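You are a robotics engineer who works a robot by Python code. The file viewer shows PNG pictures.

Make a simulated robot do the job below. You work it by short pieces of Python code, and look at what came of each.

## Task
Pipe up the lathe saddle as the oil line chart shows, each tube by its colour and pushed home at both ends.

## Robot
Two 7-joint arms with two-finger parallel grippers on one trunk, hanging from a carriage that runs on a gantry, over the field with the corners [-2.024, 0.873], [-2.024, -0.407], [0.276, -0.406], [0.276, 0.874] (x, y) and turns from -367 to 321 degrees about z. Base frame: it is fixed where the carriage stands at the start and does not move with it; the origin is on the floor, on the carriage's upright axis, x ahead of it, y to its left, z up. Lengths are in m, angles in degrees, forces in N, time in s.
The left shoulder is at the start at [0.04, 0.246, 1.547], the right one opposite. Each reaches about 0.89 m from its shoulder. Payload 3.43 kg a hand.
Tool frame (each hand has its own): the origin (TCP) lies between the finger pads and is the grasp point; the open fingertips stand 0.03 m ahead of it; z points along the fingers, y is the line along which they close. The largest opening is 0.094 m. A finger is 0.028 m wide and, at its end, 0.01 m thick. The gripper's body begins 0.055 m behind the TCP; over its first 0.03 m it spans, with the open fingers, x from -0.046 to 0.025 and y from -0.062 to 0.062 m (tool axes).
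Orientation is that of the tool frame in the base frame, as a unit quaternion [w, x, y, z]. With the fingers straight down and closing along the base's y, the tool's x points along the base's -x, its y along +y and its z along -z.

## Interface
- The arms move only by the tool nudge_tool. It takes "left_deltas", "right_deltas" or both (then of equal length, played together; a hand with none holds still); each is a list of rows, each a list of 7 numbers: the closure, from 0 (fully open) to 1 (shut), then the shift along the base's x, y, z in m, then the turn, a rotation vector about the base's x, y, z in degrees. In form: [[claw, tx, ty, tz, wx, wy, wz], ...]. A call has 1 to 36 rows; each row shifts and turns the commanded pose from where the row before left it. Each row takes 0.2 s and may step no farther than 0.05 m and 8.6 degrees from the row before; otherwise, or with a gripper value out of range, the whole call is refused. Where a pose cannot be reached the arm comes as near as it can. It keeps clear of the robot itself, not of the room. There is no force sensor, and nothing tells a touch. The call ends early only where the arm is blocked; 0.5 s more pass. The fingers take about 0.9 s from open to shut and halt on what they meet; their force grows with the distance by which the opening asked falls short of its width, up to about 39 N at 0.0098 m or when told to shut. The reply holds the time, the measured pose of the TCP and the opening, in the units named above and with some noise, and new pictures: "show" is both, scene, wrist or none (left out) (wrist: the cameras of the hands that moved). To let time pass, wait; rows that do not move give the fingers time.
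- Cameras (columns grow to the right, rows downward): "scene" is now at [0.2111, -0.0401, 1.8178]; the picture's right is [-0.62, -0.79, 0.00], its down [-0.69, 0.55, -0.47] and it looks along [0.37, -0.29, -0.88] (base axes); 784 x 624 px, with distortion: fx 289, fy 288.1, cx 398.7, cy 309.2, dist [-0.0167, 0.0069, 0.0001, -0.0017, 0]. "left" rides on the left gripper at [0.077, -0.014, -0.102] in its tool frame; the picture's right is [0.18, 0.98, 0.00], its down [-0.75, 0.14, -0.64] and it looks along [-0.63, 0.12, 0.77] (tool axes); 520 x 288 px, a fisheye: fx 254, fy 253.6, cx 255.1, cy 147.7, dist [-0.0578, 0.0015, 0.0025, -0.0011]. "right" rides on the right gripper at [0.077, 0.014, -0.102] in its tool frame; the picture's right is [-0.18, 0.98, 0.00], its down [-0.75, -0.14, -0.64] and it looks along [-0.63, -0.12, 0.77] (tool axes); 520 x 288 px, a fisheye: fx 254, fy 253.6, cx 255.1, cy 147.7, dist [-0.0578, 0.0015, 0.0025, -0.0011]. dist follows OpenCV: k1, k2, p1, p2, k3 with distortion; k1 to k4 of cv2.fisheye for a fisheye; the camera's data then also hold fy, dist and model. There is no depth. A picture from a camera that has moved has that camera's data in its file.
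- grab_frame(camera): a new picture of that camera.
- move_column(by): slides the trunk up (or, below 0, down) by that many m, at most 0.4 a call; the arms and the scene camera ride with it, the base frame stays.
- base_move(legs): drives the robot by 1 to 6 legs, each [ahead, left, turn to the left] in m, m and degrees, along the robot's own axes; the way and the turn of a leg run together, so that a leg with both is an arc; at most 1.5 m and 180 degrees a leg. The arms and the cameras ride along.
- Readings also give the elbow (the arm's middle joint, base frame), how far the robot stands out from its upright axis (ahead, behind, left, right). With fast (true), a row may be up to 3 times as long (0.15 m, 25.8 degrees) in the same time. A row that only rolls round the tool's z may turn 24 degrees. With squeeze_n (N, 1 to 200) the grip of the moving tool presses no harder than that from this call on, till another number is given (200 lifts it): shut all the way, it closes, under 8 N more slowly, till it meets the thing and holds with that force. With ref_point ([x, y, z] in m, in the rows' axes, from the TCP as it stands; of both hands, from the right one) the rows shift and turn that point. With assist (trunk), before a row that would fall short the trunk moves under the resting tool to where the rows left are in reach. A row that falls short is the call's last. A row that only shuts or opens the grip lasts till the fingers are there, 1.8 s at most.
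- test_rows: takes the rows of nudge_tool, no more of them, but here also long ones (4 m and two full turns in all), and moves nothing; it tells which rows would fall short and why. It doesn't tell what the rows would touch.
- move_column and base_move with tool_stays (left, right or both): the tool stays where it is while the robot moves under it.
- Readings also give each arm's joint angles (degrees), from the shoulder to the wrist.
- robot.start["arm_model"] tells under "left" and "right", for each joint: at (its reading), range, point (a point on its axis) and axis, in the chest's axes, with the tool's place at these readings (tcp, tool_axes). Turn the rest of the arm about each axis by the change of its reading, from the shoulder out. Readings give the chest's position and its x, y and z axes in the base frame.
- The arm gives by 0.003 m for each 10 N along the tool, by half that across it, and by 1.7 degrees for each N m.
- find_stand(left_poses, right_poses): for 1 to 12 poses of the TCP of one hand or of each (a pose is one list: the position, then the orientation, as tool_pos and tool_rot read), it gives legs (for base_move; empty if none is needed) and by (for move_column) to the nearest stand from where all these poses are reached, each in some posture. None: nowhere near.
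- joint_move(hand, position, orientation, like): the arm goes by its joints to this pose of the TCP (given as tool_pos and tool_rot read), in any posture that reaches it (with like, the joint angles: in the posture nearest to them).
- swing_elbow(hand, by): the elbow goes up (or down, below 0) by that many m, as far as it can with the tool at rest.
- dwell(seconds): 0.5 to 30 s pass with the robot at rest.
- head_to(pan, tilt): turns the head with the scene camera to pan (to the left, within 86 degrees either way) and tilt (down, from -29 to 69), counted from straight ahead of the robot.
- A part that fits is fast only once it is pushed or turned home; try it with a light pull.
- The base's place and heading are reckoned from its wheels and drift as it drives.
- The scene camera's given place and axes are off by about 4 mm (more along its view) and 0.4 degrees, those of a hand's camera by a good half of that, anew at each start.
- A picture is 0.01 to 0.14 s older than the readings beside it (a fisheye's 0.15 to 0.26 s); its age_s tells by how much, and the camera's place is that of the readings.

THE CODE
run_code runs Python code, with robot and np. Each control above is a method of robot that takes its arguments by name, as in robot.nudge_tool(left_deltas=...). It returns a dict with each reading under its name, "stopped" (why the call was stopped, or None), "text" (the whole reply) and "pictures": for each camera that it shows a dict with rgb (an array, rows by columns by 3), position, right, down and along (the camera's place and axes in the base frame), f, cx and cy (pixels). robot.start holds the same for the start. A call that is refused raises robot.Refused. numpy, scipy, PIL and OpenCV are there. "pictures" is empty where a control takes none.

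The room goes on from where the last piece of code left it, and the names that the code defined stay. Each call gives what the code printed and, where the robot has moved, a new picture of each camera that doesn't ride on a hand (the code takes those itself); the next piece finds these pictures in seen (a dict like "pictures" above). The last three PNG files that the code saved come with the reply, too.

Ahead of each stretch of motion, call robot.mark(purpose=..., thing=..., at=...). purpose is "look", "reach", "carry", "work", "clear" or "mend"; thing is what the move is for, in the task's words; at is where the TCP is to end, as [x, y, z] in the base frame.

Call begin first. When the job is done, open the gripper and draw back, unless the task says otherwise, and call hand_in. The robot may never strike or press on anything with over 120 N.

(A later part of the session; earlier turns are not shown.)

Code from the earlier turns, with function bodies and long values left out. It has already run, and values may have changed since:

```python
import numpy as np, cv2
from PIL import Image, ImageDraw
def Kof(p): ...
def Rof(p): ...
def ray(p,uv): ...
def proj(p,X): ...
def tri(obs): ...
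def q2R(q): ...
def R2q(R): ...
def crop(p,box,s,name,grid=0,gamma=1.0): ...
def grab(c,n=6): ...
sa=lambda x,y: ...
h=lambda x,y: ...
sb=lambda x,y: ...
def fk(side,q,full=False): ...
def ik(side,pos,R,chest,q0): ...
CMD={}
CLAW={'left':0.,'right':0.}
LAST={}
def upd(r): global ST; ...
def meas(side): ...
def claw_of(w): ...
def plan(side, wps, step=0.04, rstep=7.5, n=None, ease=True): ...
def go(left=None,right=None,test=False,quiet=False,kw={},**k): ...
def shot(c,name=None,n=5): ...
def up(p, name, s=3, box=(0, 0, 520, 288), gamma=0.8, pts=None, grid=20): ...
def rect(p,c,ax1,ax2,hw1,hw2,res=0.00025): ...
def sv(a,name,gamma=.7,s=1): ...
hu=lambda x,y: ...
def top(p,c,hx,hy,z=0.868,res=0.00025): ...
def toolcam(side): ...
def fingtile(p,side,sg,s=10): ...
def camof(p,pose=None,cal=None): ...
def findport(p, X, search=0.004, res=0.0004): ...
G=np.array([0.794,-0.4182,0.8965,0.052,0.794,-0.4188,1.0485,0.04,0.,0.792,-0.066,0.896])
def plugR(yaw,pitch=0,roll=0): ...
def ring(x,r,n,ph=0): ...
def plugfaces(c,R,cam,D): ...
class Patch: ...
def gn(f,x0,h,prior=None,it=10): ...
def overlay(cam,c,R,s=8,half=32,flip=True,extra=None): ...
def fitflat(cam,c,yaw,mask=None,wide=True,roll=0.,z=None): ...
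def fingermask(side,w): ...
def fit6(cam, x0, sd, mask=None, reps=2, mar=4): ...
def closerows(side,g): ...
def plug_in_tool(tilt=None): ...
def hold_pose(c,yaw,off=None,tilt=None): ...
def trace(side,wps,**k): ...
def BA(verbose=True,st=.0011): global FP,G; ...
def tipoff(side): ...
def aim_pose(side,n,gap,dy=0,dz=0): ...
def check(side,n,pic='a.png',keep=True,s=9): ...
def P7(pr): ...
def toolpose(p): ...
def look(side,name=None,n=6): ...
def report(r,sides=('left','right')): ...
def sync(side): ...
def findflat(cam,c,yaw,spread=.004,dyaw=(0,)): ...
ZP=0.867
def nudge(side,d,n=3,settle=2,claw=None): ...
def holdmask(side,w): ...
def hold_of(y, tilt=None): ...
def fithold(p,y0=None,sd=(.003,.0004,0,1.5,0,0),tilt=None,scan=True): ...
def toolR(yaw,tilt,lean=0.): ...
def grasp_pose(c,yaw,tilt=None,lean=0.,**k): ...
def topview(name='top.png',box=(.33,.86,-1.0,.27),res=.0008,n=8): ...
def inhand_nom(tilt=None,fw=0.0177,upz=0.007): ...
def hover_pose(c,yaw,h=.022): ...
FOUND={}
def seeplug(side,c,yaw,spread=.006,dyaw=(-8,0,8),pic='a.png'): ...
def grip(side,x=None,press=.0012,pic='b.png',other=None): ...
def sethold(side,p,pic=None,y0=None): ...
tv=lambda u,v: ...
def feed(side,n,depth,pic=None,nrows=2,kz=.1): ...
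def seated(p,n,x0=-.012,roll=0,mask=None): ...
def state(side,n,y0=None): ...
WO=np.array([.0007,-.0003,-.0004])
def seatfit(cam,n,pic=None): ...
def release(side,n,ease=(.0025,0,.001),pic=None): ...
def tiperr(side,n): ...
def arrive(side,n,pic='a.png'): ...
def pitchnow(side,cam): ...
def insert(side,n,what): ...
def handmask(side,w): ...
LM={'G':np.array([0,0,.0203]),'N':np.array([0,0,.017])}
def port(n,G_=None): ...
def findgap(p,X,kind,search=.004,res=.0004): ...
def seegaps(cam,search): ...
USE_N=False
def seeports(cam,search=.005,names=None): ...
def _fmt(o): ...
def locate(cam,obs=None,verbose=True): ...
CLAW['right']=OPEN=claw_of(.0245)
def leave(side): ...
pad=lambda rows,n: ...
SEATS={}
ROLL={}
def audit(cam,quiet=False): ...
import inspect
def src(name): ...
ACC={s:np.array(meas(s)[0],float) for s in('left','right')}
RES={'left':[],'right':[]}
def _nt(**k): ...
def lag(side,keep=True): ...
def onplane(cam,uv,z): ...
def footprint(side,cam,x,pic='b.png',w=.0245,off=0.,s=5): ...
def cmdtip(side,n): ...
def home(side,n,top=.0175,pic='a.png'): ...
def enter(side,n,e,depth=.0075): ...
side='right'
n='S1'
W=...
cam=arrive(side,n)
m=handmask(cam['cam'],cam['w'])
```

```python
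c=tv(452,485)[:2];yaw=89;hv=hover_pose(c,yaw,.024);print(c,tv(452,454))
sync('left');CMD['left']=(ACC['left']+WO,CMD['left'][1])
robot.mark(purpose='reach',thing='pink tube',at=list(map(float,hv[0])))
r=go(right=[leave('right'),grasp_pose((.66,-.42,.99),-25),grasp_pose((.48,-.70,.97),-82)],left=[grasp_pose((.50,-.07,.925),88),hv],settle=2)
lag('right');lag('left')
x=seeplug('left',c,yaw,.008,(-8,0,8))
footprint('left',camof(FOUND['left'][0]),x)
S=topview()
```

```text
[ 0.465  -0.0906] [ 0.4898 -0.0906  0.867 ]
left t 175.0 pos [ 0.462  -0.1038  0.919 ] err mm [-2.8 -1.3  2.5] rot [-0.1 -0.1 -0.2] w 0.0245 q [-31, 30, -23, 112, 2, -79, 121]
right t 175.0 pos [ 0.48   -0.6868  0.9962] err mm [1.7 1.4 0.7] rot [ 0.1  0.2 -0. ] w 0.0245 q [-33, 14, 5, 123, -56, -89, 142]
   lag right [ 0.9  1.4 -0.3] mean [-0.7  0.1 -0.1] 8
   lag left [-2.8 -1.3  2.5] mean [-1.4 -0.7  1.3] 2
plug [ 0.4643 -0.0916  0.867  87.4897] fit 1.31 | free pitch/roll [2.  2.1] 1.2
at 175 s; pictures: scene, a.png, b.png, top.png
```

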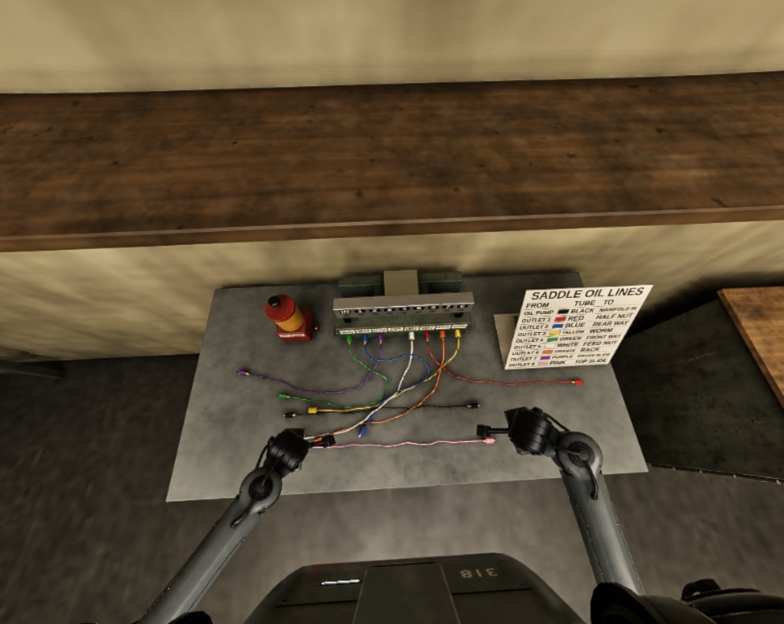

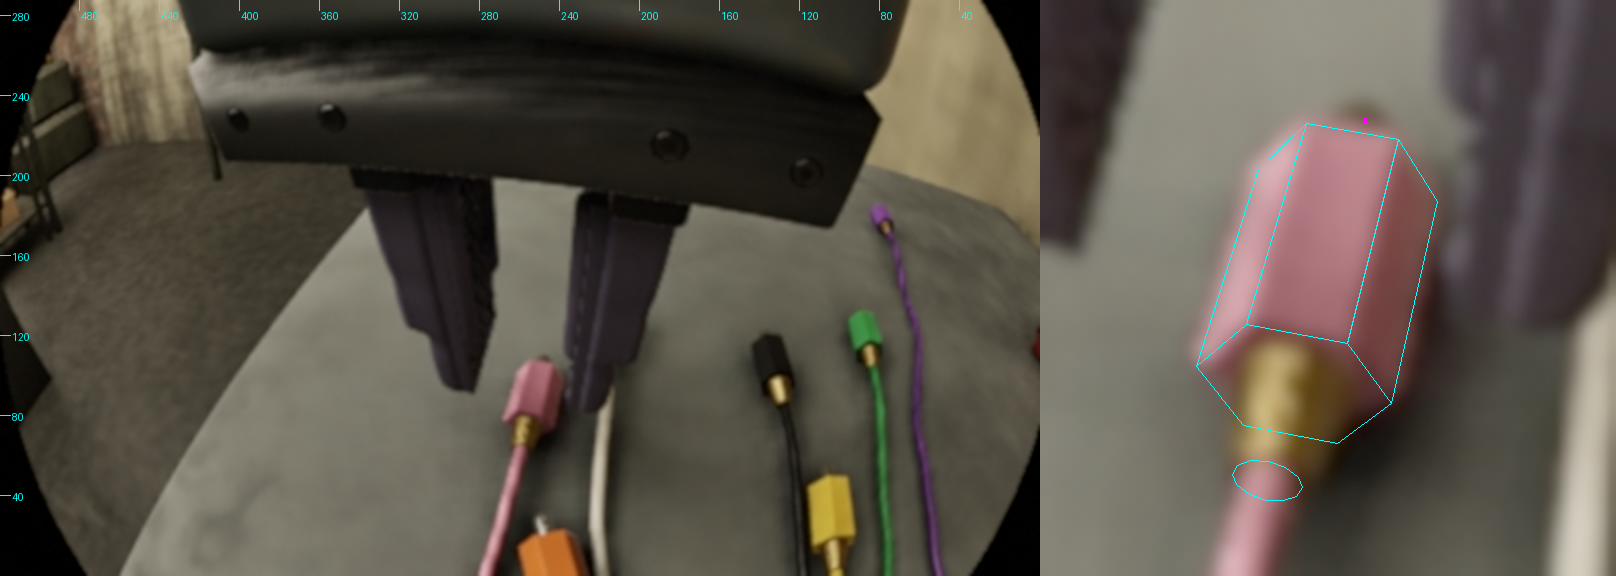

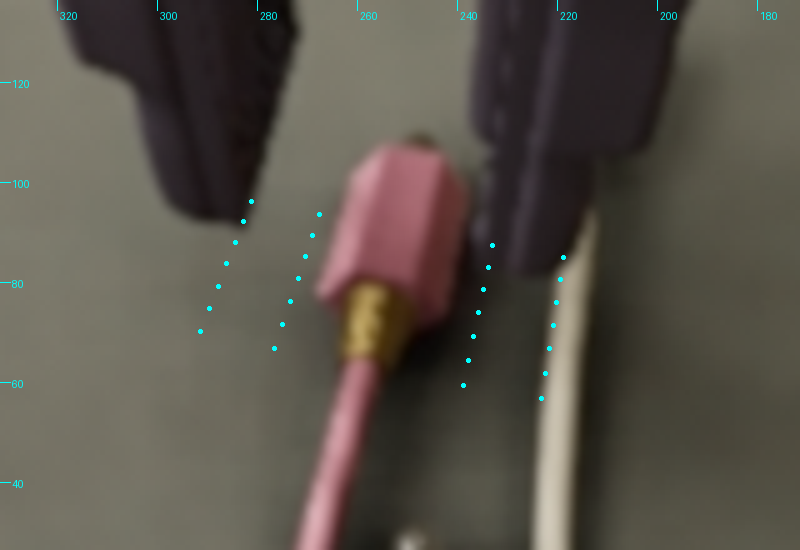

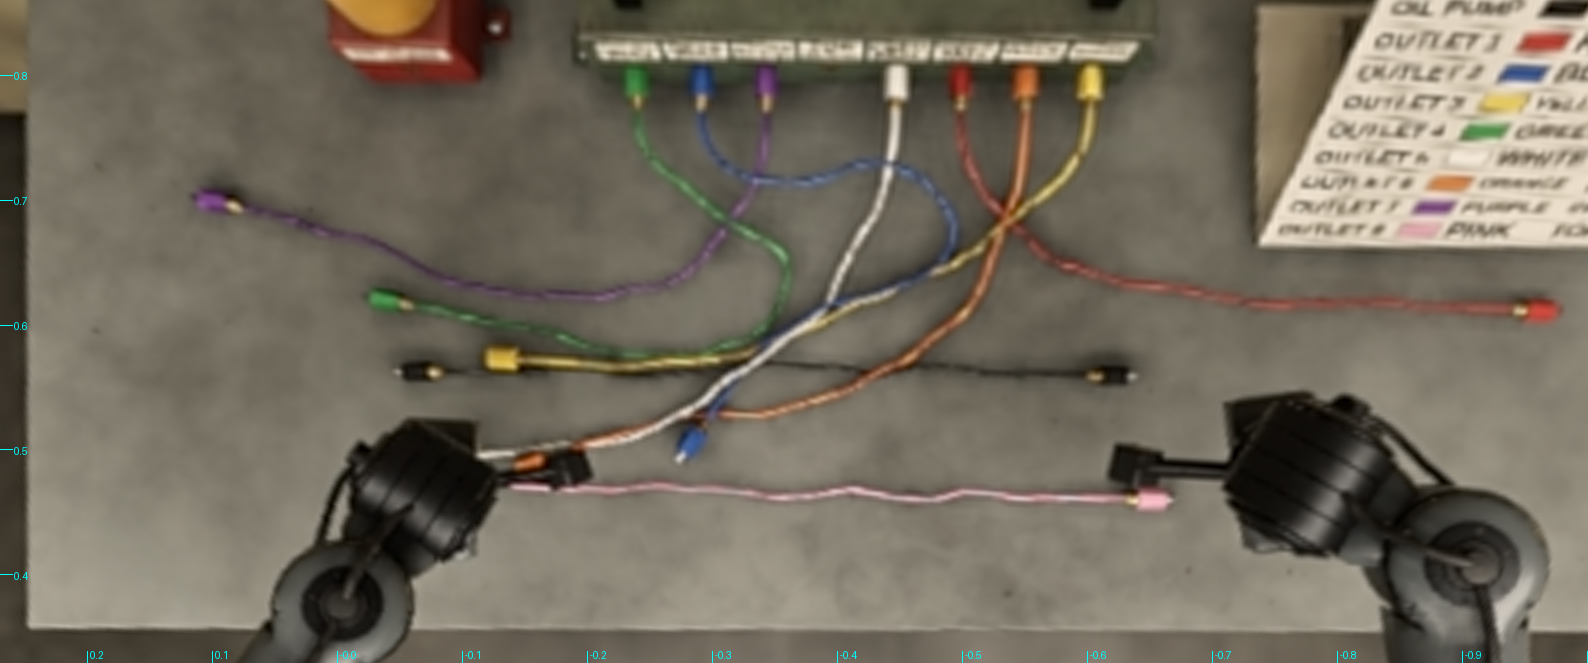

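```python
side='left';n='S3';x=FOUND[side][1].copy();x[0]-=.0015
robot.mark(purpose='reach',thing='pink tube',at=[float(v) for v in grasp_pose(x[:3],x[3])[0]])
y=grip(side,x=x,pic='b.png')
W=[grasp_pose((.463,-.10,.90),86),grasp_pose((.50,-.19,.995),66),grasp_pose((.65,-.35,.995),16),aim_pose(side,n,.028,dz=.018),aim_pose(side,n,.006)]
go(left=W,step=.035,settle=2,test=True)
```

```text
left t 177.0 pos [ 0.4644 -0.105   0.8921] err mm [ 2.1 -1.6  0.8] rot [ 0.3 -0.   0.1] w 0.0142 q [-28, 30, -27, 107, 4, -76, 121]
hold fw/left mm [ 0.4 -0.1] yaw -1.8 fit 3.4 | with pitch: fw 0.4 pitch 0.0
20 rows: every row is in reach
at 177 s; pictures: scene, b.png
```

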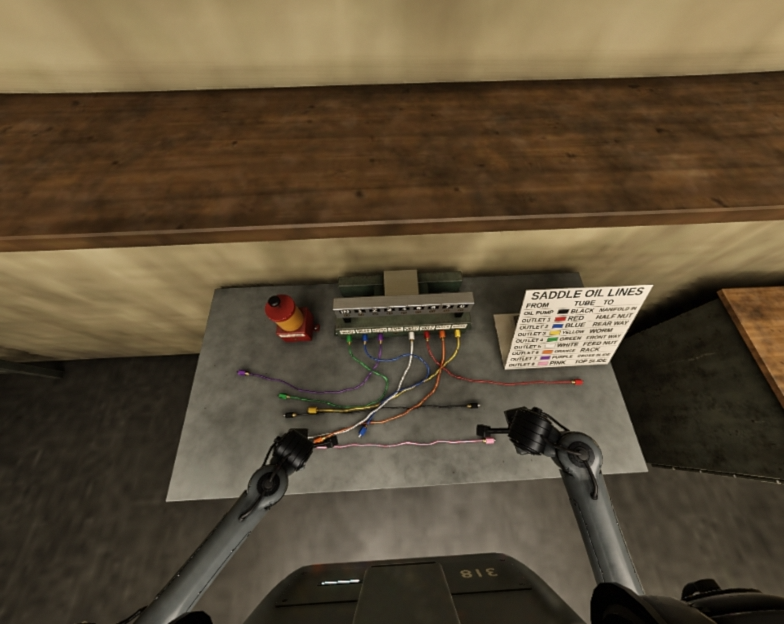

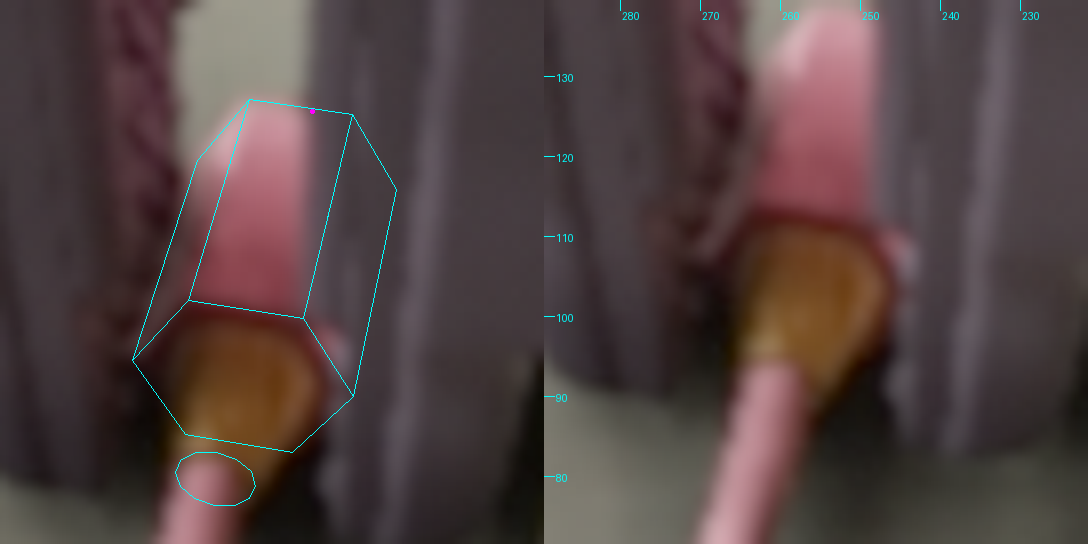

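```python
robot.mark(purpose='carry',thing='pink tube',at=list(map(float,aim_pose(side,n,.006)[0])))
r=go(left=W,step=.035,settle=2)
lag(side);cam=arrive(side,n);audit(cam)
```

```text
left t 181.1 pos [ 0.7535 -0.3929  0.9261] err mm [ 3.  -1.1  0.7] rot [-0.3 -0.3  0.2] w 0.0142 q [25, 2, -49, 62, -24, -66, 70]
   lag left [ 0.6 -1.7  3.4] mean [-0.7 -1.   2. ] 3
 [G0 G1 G4 G5 G6] d [-0.4  0.3  0. ] res 0.1 L102 tip-port mm [-3.8 -0.8  0.3] axis yaw/pitch [0.4 0.2] w 0.0142
hold fw/left mm [ 1. -0.] yaw 0.1 fit 3.5 | with pitch: fw 1.0 pitch 0.3
tip-port [-3.2 -0.8  0.3]
audit {'S0': np.float64(-11.4), 'S1': np.float64(-11.9), 'S4': np.float64(-11.6), 'S5': np.float64(-11.1), 'S6': np.float64(-11.0)}
at 181 s; pictures: scene, a.png
```

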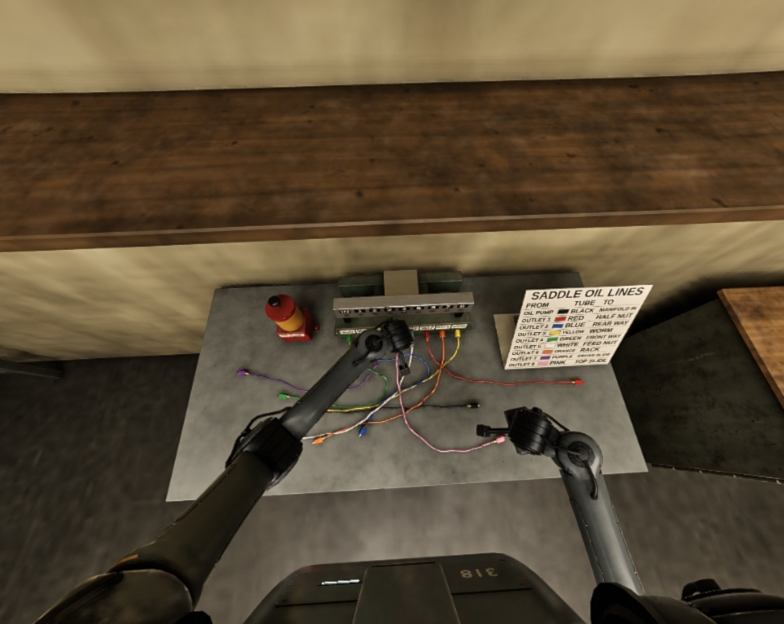

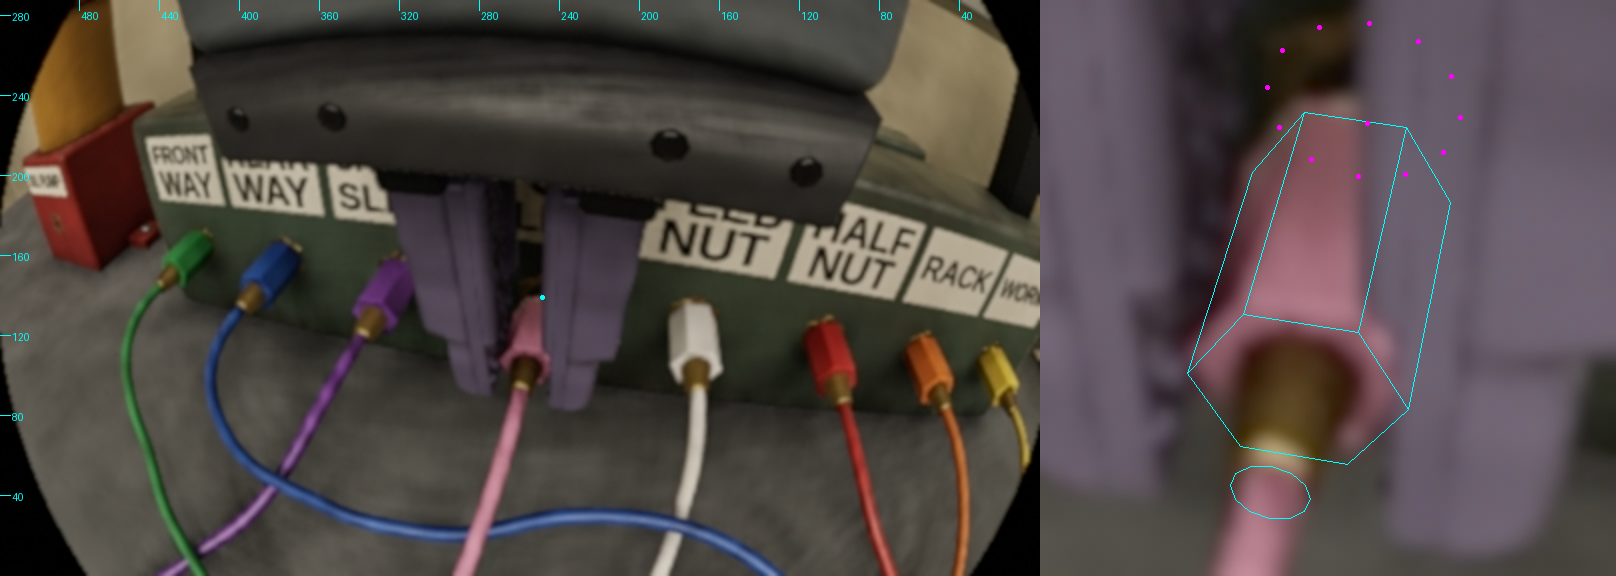

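```python
x=insert(side,n,'pink tube into TOP SLIDE port');CLAW[side]=OPEN;lag(side)
```

```text
[G0 G1 G4 G5 G6] d [-0.2  0.6 -0.3] res 0.1 L103 tip-port mm [-2.5 -0.3  0. ] axis yaw/pitch [-0.1  0.2] w 0.0142
 [G0 G1 G4 G5 G6] d [ 0.1  0.5 -0.4] res 0.0 L104 tip-port mm [ 2.1 -0.3 -0. ] axis yaw/pitch [-0.2 -0.4] w 0.0142
   pitch 1.8 0.8 slip 0.1
   cmd tip [ 7.2  0.6 -0.3]
 [G0 G1 G4 G5] d [-0.2 -0.2 -0.7] res 0.1 L105 tip-port mm [ 7.  -0.2 -0.2] axis yaw/pitch [-0.4 -0.9] w 0.0142
   pitch 0.8 slip -0.2
 [G0 G1 G4 G5] d [-0.4 -0.5 -0.7] res 0.1 L106 tip-port mm [ 7.1 -0.2 -0.3] axis yaw/pitch [-0.3 -1.1] w 0.0142
   pitch -0.2 slip -0.5
 [G0 G1 G4 G5 G6] d [ 0.1  0.5 -0.4] res 0.0 L107 tip-port mm [ 7.2 -0.2 -0.1] axis yaw/pitch [-0.1  0.4] w 0.0142
   under light pull moved 0.0 cmd tip [ 5.   0.7 -1.1]
 [G0 G1 G4 G5 G6] d [-0.9  0.6 -0.4] res 0.1 L108 tip-port mm [ 5.5 -0.  -0.7] axis yaw/pitch [-0.1 -0.1] w 0.0243
seat S3 [-11.53  -0.13   0.42] [-0.2 -1.3  1.6] 2.19
   lag left [ 0.1 -1.9  1.9] mean [-0.5 -1.2  2. ] 4
at 187 s; pictures: scene, a.png
```

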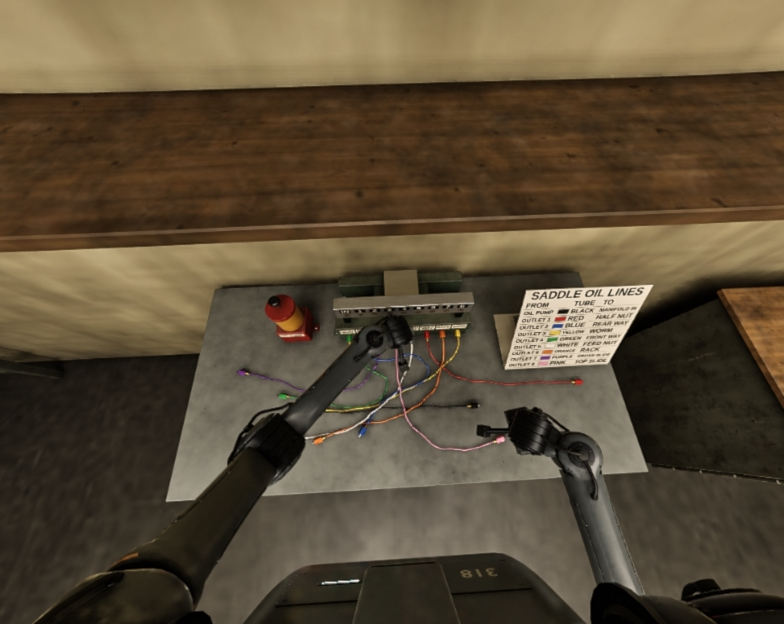

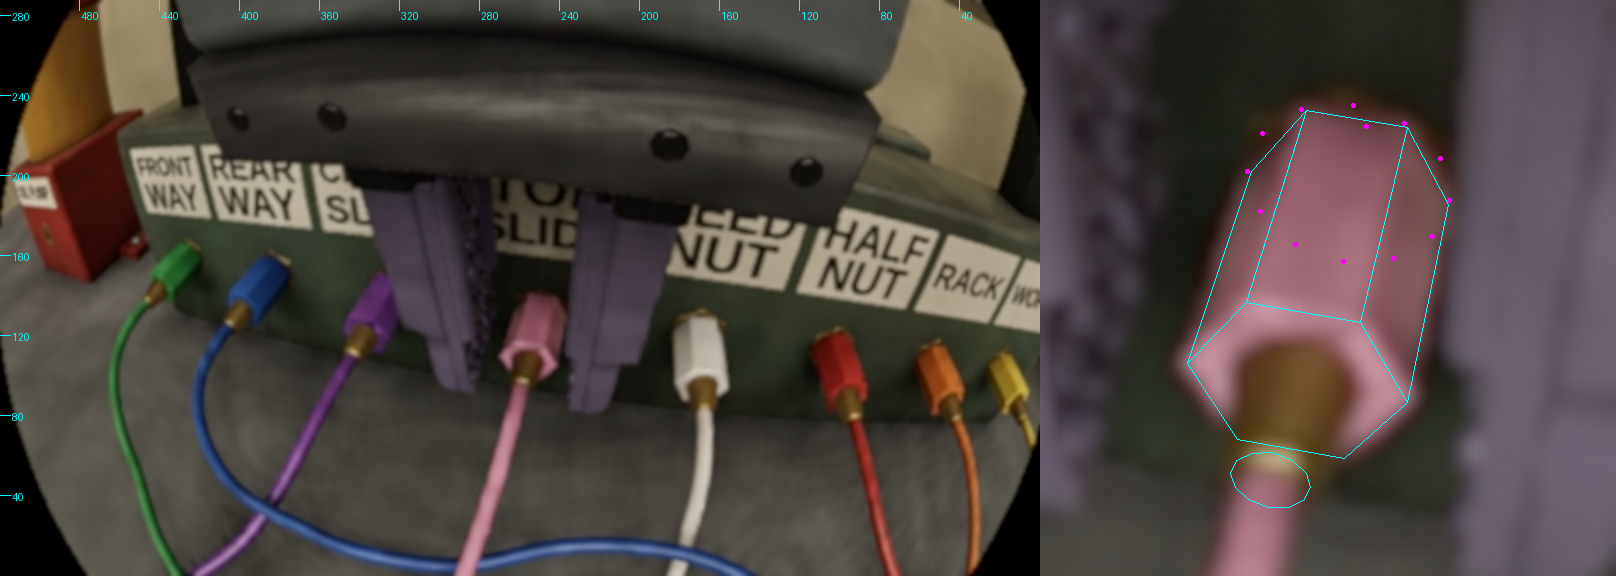

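```python
p=shot('left','Laud1',16);p['tp']=toolpose(p);cam=camof(p);pose,obs=locate(cam);cam=camof(cam,pose);cam['tp']=pose
audit(cam);print({k:[float(a) for a in v] for k,v in SEATS.items()})
m=handmask(cam['cam'],cam['w']);ims=[]
for nn in['S0','S1','S4','S5','S6','S7']:
    x_,e_=fit6(cam,np.r_[port(nn)+[-.0112,0,0],0,0,0],[.003,0,0,0,0,10],m,mar=3);print(nn,np.round((x_[0]-port(nn)[0])*1000,2),round(x_[5],1),round(e_,2))
    c0=np.ravel(proj(cam,port(nn)+[-.008,0,0])).astype(int)
    ims.append(np.array(up(cam,None,s=8,box=(max(0,c0[0]-24),c0[1]-28,max(0,c0[0]-24)+48,c0[1]+20),grid=100,gamma=.7)))
Image.fromarray(np.vstack([np.hstack(ims[:3]),np.hstack(ims[3:])])).save('b.png')
S=topview()
```

```text
[G0 G1 G4 G5 G6] d [-0.2  0.3 -0.8] res 0.1 audit {'S0': np.float64(-11.6), 'S1': np.float64(-12.0), 'S3': np.float64(-10.8), 'S4': np.float64(-12.0), 'S5': np.float64(-11.1), 'S6': np.float64(-11.1)}
{'S5': [-10.9, -11.2, -11.0, -11.0, -11.1, -12.1, -11.1, -11.1], 'S0': [-11.2, -11.0, -11.4, -11.2, -11.4, -11.6], 'S2': [-11.4, -11.8], 'S7': [-11.2, -11.2], 'S6': [-11.2, -11.0, -11.1], 'S4': [-11.3, -11.6, -12.0], 'S1': [-11.9, -12.0], 'S3': [-10.8]}
S0 -11.55 4.5 1.93
S1 -11.96 2.2 2.75
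S4 -12.0 -3.6 1.22
S5 -11.11 -0.5 3.54
S6 -11.14 -0.2 2.94
S7 -11.28 -1.7 1.33
at 187 s; pictures: b.png, top.png
```

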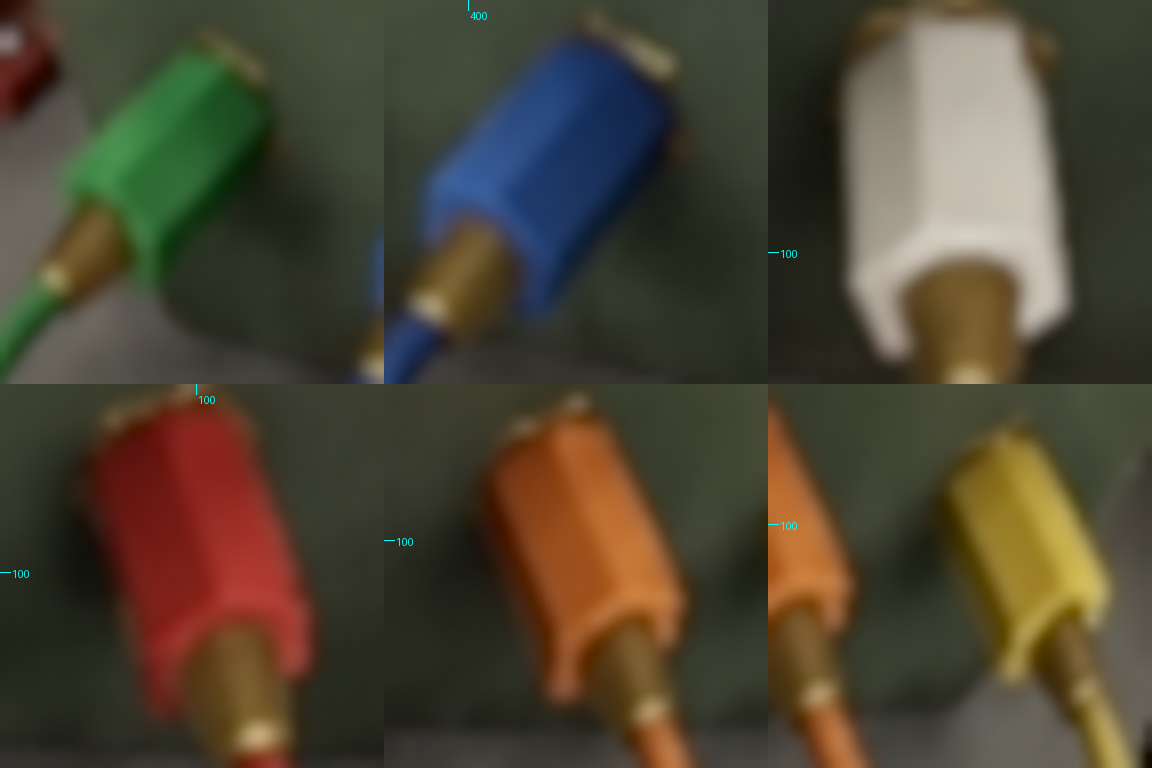

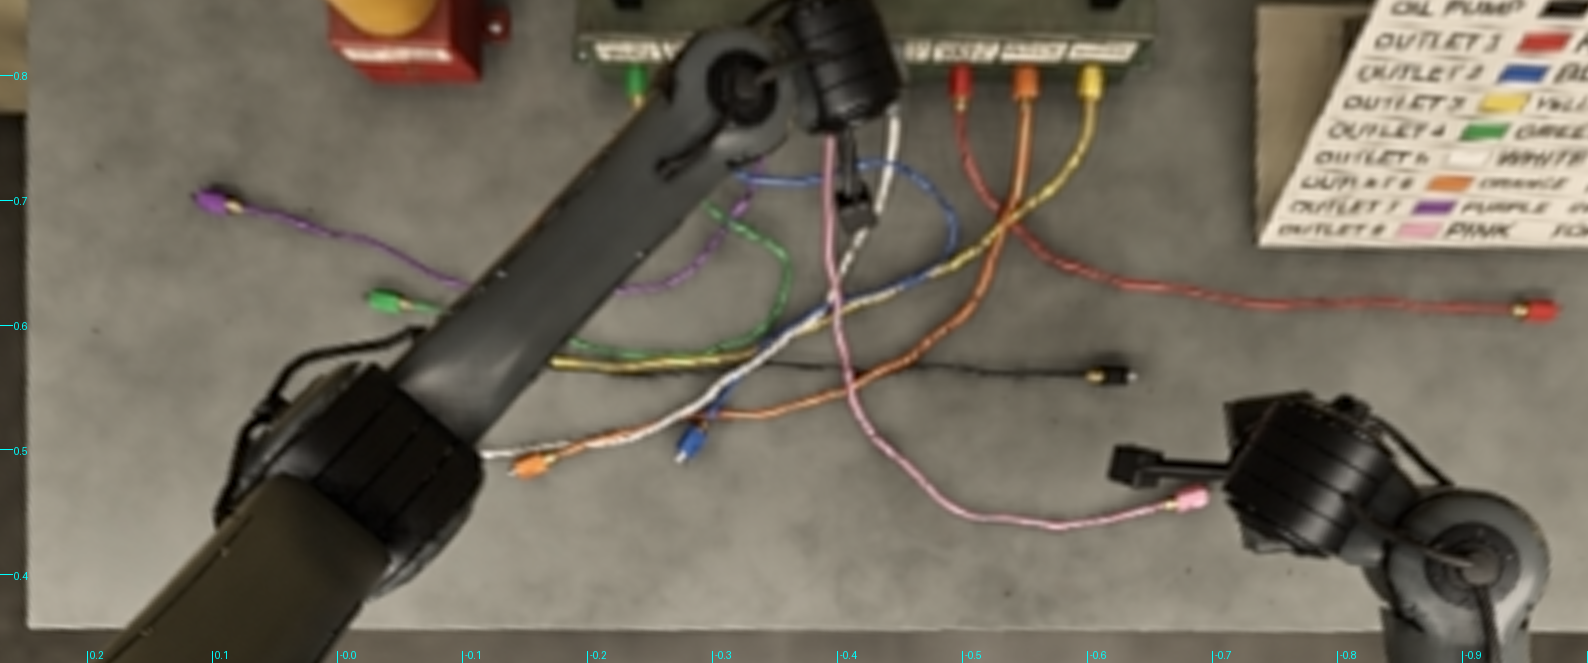

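```python
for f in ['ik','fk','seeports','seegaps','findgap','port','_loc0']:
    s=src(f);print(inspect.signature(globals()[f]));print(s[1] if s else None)
print({k:[(j['range']) for j in v['joints']] if 'joints' in v else list(v.keys()) for k,v in robot.start['arm_model'].items() if isinstance(v,dict)})
print(LM,USE_N,G)
```

```text
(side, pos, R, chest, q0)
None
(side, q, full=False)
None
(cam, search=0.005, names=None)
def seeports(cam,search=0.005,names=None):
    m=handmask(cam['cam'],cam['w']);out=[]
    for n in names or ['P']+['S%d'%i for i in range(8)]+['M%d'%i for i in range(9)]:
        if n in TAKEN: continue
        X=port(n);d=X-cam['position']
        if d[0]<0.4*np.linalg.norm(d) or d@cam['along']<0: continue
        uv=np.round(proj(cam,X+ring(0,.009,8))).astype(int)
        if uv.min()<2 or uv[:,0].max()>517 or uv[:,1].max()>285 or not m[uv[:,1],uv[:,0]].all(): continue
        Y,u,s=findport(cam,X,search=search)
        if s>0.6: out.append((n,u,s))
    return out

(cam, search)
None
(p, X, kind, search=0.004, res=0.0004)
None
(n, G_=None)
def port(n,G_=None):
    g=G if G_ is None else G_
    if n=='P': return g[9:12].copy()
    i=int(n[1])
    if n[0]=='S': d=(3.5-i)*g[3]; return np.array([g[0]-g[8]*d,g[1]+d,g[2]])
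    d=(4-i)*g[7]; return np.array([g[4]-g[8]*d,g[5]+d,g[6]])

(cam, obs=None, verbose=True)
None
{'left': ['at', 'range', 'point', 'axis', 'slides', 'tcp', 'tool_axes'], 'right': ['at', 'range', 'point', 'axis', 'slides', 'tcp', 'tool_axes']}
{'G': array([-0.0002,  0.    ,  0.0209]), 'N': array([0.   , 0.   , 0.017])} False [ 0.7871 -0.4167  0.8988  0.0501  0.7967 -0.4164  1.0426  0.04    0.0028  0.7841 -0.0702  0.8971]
at 187 s; pictures: none, as the robot has not moved
```

```python
am=robot.start['arm_model'];print(am['left']['range'],am['right']['range'])
print([k for k in LAST.keys()]);print({k:v for k,v in LAST.items() if 'chest' in k})
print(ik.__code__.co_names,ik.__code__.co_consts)
ch=np.array([v for k,v in LAST.items() if 'chest' in k][0]);print(ch)
```

```text
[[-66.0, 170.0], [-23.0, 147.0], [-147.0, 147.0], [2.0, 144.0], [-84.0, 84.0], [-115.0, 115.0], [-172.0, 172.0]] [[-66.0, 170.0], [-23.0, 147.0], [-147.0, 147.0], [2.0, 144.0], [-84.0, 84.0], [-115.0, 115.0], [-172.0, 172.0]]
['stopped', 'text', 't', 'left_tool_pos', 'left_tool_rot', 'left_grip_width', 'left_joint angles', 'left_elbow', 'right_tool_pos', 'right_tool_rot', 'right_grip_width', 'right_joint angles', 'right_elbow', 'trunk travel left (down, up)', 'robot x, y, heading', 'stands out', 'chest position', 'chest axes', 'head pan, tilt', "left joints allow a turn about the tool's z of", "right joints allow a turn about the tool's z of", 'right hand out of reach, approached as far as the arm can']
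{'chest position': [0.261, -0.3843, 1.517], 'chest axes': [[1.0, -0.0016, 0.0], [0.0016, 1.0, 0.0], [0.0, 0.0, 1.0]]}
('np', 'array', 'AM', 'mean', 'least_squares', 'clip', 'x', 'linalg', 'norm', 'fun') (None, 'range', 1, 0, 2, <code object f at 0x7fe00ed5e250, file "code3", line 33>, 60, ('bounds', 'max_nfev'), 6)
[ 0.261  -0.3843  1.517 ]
at 187 s; pictures: none, as the robot has not moved
```

```python
def tryik(side,pose,ch,q0):
    out=ik(side,pose[0],pose[1],ch,np.array(q0,float));return out
print(tryik('left',grasp_pose(port('M4')+[-.011,0,0],0),ch+[0,0,.07],[25,2,-49,62,-24,-66,70]))
for dz in(0,.07,.12):
    print('dz',dz)
    for side,nn in[('right','M8'),('right','M7'),('right','M1'),('right','M0'),('left','M2'),('left','M4'),('left','M5'),('left','M6'),('left','M7')]:
        o=tryik(side,grasp_pose(port(nn)+[-.011,0,0],0),ch+[0,0,dz],[25,2,-49,62,-24,-66,70]);print(' ',side,nn,np.round(o[0]),np.round(o[1],4))
    for side,nm,c,yaw in[('left','purple',(.69,.10),80),('left','blue',(.503,-.283),150),('right','blue',(.503,-.283),150),('right','red',(.605,-.96),-97),('left','P',None,0)]:
        pose=grasp_pose(np.r_[c,ZP],yaw) if c else grasp_pose(port('P')+[-.011,0,0],0)
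        o=tryik(side,pose,ch+[0,0,dz],[-10,20,-30,90,-10,-70,100 if (side,nm)!=('right','blue') else -50]);print(' ',side,nm,np.round(o[0]),np.round(o[1],4))
```

```text
(array([ 31.0771,  -1.2051, -44.9293,  64.6892, -42.901 , -73.5102,  85.5332]), np.float64(0.00019404439703082276))
dz 0
  right M8 [  9.  -1.  -1.  97. -32. -92.  33.] 0.0016
  right M7 [ 10.  -1.  -8.  95. -31. -92.  39.] 0.0013
  right M1 [ 35. -10. -40.  63. -56. -83.  96.] 0.0055
  right M0 [ 45. -14. -51.  51. -62. -72. 111.] 0.0054
  left M2 [ 16.  -1. -25.  89. -21. -91.  46.] 0.0045
  left M4 [ 24.  -6. -33.  78. -33. -90.  66.] 0.003
  left M5 [ 32.  -9. -37.  67. -53. -85.  91.] 0.0065
  left M6 [ 40. -12. -44.  57. -57. -79. 101.] 0.0022
  left M7 [ 42. -17. -47.  50. -47. -77.  95.] 0.0008
  left purple [  5.  27.  -2.  67. -34. -66. 112.] 0.0064
  left blue [ -6.   4. -45.  85.  56. -93. 139.] 0.0003
  right blue [  6.  -7. -41.  66. -51. -75. -59.] 0.0005
  right red [ -4.  20.  23.  71. -19. -70.  93.] 0.0014
  left P [ 11.  22. -11.  73. -42. -57.  51.] 0.0017
dz 0.07
  right M8 [ 13.  11. -12.  84. -49. -76.  60.] 0.0017
  right M7 [ 15.   9. -18.  83. -45. -77.  62.] 0.0002
  right M1 [ 36.  -8. -51.  55. -40. -71.  88.] 0.0003
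  right M0 [ 39. -14. -53.  46. -33. -69.  84.] 0.0009
  left M2 [ 23.   5. -34.  75. -44. -76.  76.] 0.0002
  left M4 [ 31.  -1. -45.  65. -43. -74.  86.] 0.0002
  left M5 [ 35.  -6. -49.  58. -41. -71.  88.] 0.0002
  left M6 [ 40. -12. -54.  48. -40. -68.  91.] 0.0008
  left M7 [ 40. -19. -52.  40. -26. -68.  78.] 0.0008
  left purple [ 10.  18.   1.  50.  -8. -57.  83.] 0.0
  left blue [ -8.  -8. -29.  69.  47. -75. 135.] 0.0002
  right blue [  9.  -9. -45.  50. -31. -63. -76.] 0.0018
  right red [  3.  21.  15.  51. -11. -57.  89.] 0.0026
  left P [ 18.  25. -30.  56. -33. -42.  54.] 0.0011
dz 0.12
  right M8 [ 18.  18. -26.  75. -44. -64.  67.] 0.0008
  right M7 [ 19.  15. -30.  74. -41. -66.  68.] 0.0015
  right M1 [ 37. -10. -56.  44. -30. -62.  83.] 0.0006
  right M0 [ 38. -18. -53.  33. -18. -61.  71.] 0.0011
  left M2 [ 26.   8. -44.  67. -37. -66.  77.] 0.0026
  left M4 [ 34.  -1. -54.  55. -37. -63.  86.] 0.0006
  left M5 [ 37.  -7. -56.  47. -33. -62.  84.] 0.0003
  left M6 [ 38. -15. -55.  38. -24. -61.  76.] 0.0007
  left M7 [ 40. -23. -53.  26. -15. -58.  69.] 5.1862
  left purple [ 23.  15.  -0.  20.  -1. -40.  75.] 0.0018
  left blue [ -4. -12. -20.  55.  36. -65. 140.] 0.0002
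  right blue [ 15. -17. -43.  26. -19. -51. -89.] 0.0024
  right red [ 15.  20.  16.  26.  -1. -43.  76.] 0.0024
  left P [ 25.  20. -38.  37. -27. -31.  51.] 0.0002
at 187 s; pictures: none, as the robot has not moved
```

```python
def resync(side): CMD[side]=(ACC[side]+np.mean(RES[side],0)+WO,CMD[side][1])
c=tv(1191,497)[:2];yaw=-72;hv=hover_pose(c,yaw,.024);cw=tv(396,455)[:2];print(c,cw)
resync('left');resync('right')
robot.mark(purpose='reach',thing='pink tube',at=list(map(float,hv[0])))
r=go(left=[leave('left'),grasp_pose((.66,-.29,.985),25),grasp_pose((.51,-.07,.925),84),hover_pose(cw,90,.024)],right=[grasp_pose(np.r_[c+[.003,-.002],.915],-74),hv],settle=2)
lag('right');lag('left')
x=seeplug('right',c,yaw,.008,(-8,0,8))
```

```text
[ 0.4554 -0.6818] [ 0.489  -0.0458]
left t 190.3 pos [ 0.4886 -0.0557  0.917 ] err mm [-0.4  2.   0.5] rot [ 0.2 -0.3  0.1] w 0.0243 q [-32, 22, -10, 109, 1, -78, 110]
right t 190.3 pos [ 0.4513 -0.6703  0.917 ] err mm [-0.4  0.2  0.5] rot [ 0.3  0.3 -0.1] w 0.0245 q [-22, 45, -35, 113, -25, -73, 146]
   lag right [-1.1  0.3  0.4] mean [-0.7  0.1 -0.1] 9
   lag left [-0.9  0.8  2.5] mean [-0.6 -0.8  2.1] 5
plug [  0.4535  -0.68     0.867  -74.8323] fit 1.73 | free pitch/roll [ 2.2 -1.8] 1.59
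at 190 s; pictures: scene, a.png
```

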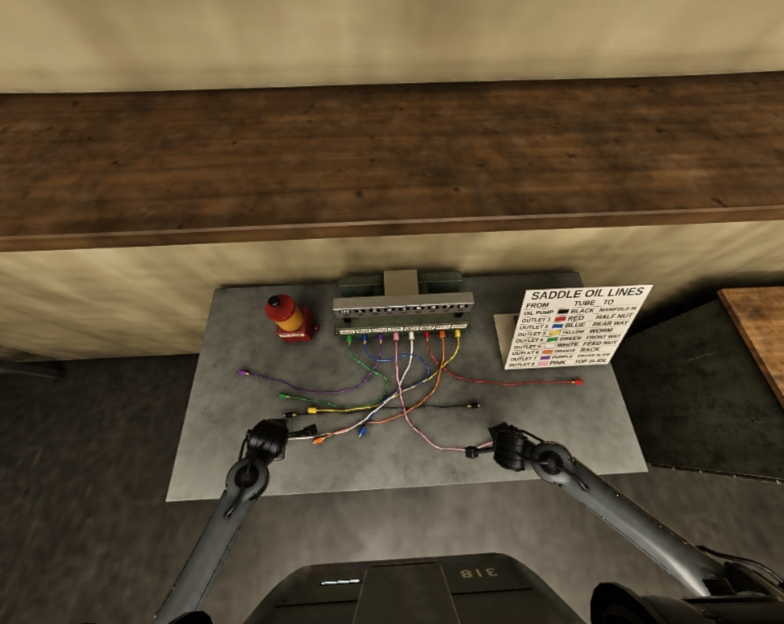

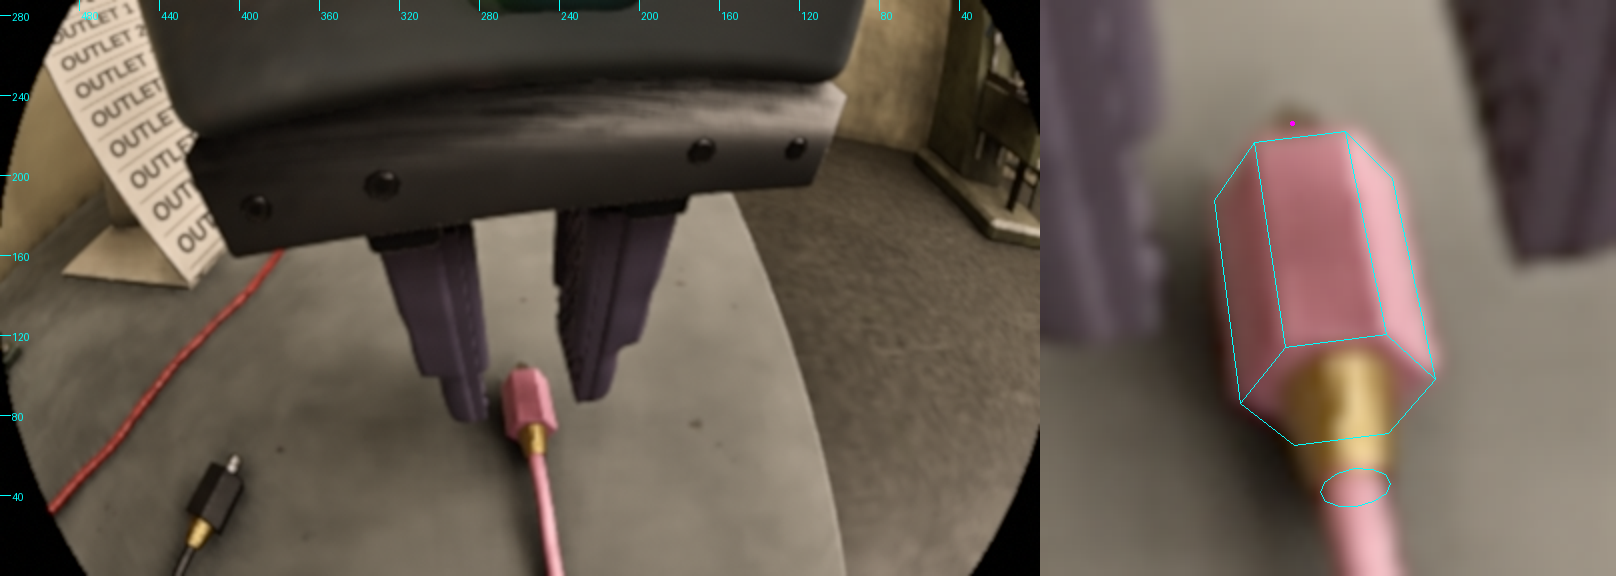

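```python
side='right';n='M8'
robot.mark(purpose='reach',thing='pink tube',at=[float(v) for v in grasp_pose(FOUND[side][1][:3],FOUND[side][1][3])[0]])
y=grip(side,pic='b.png')
assert .0135<LAST['right_grip_width']<.0152
robot.mark(purpose='carry',thing='pink tube',at=list(map(float,aim_pose(side,n,.012)[0])))
r=robot.move_column(by=.07,tool_stays='left');upd(r);print(r['text'])
```

```text
right t 192.3 pos [ 0.4502 -0.6682  0.8926] err mm [-0.2  0.3  1.3] rot [-0.   0.   0.5] w 0.0145 q [-19, 45, -41, 108, -18, -71, 146]
hold fw/left mm [ 0.3 -0.5] yaw -0.1 fit 4.1 | with pitch: fw 0.6 pitch -6.0
t: 194.0
left_tool_pos: [0.4882, -0.0556, 0.9173]
left_tool_rot: [-0.088, 0.702, -0.701, -0.086]
left_grip_width: 0.0243
left_joint angles: [-26.2, 22.7, -15.6, 94.9, 1.9, -68.5, 112.3]
left_elbow: [0.1917, -0.0161, 1.2884]
right_tool_pos: [0.4487, -0.6676, 0.9607]
right_tool_rot: [0.097, 0.6, 0.79, -0.073]
right_grip_width: 0.0145
right_joint angles: [-18.4, 45.2, -41.5, 107.9, -19.1, -70.4, 147.1]
right_elbow: [0.2423, -0.8553, 1.3392]
trunk travel left (down, up): [-0.74, 0.041]
robot x, y, heading: [0.2627, -0.3873, 0.2]
stands out: [0.276, 0.151, 0.443, 0.557]
chest position: [0.2617, -0.3833, 1.5849]
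chest axes: [[1.0, -0.0016, 0.0], [0.0016, 1.0, 0.0], [0.0, 0.0, 1.0]]
head pan, tilt: [-3.0, 65.9]
at 194 s; pictures: scene, b.png
```

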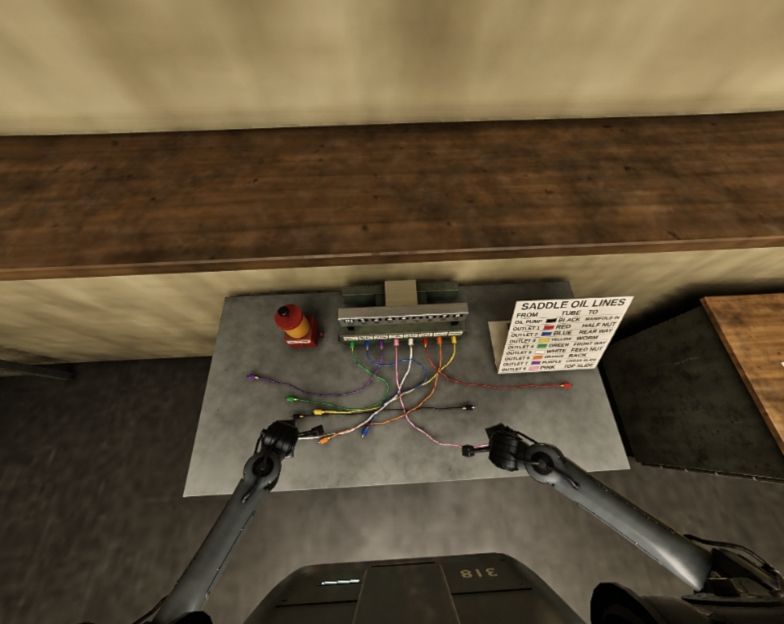

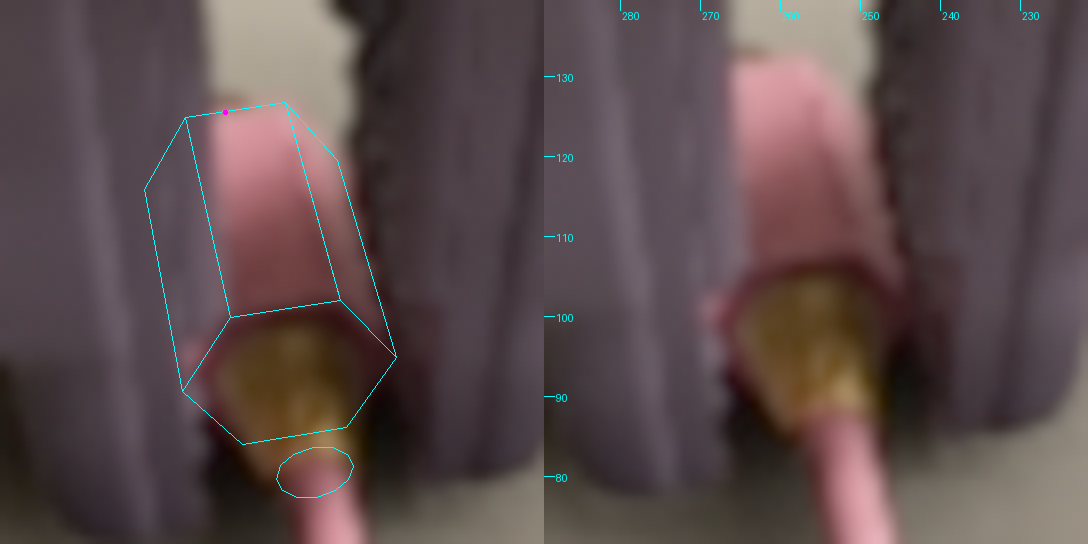

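```python
for s in('left','right'):
    ACC[s]=np.array(meas(s)[0],float);RES[s]=[np.zeros(3)];sync(s);resync(s)
W=[grasp_pose((.52,-.66,1.01),-55),grasp_pose((.66,-.59,1.055),-14),aim_pose(side,n,.04,dz=.005),aim_pose(side,n,.011)]
r=go(right=W,step=.035,settle=2)
lag(side);cam=arrive(side,n);up(cam,'b.png')
```

```text
right t 197.2 pos [ 0.7552 -0.5764  1.0694] err mm [0.  0.1 1.1] rot [-0.2 -0.3 -0.5] w 0.0145 q [15, 16, -18, 86, -62, -72, 80]
   lag right [0.  0.1 1.1] mean [0.  0.  0.5] 2
 [M3 M4 M5 M6] d [0.  1.  0.6] res 0.1 R110 tip-port mm [-10.2   0.9   2.1] axis yaw/pitch [-0.2  0.2] w 0.0145
hold fw/left mm [0.7 0.1] yaw -0.2 fit 3.9 | with pitch: fw 0.7 pitch 0.0
tip-port [-9.8  0.9  2.1]
at 197 s; pictures: scene, a.png, b.png
```

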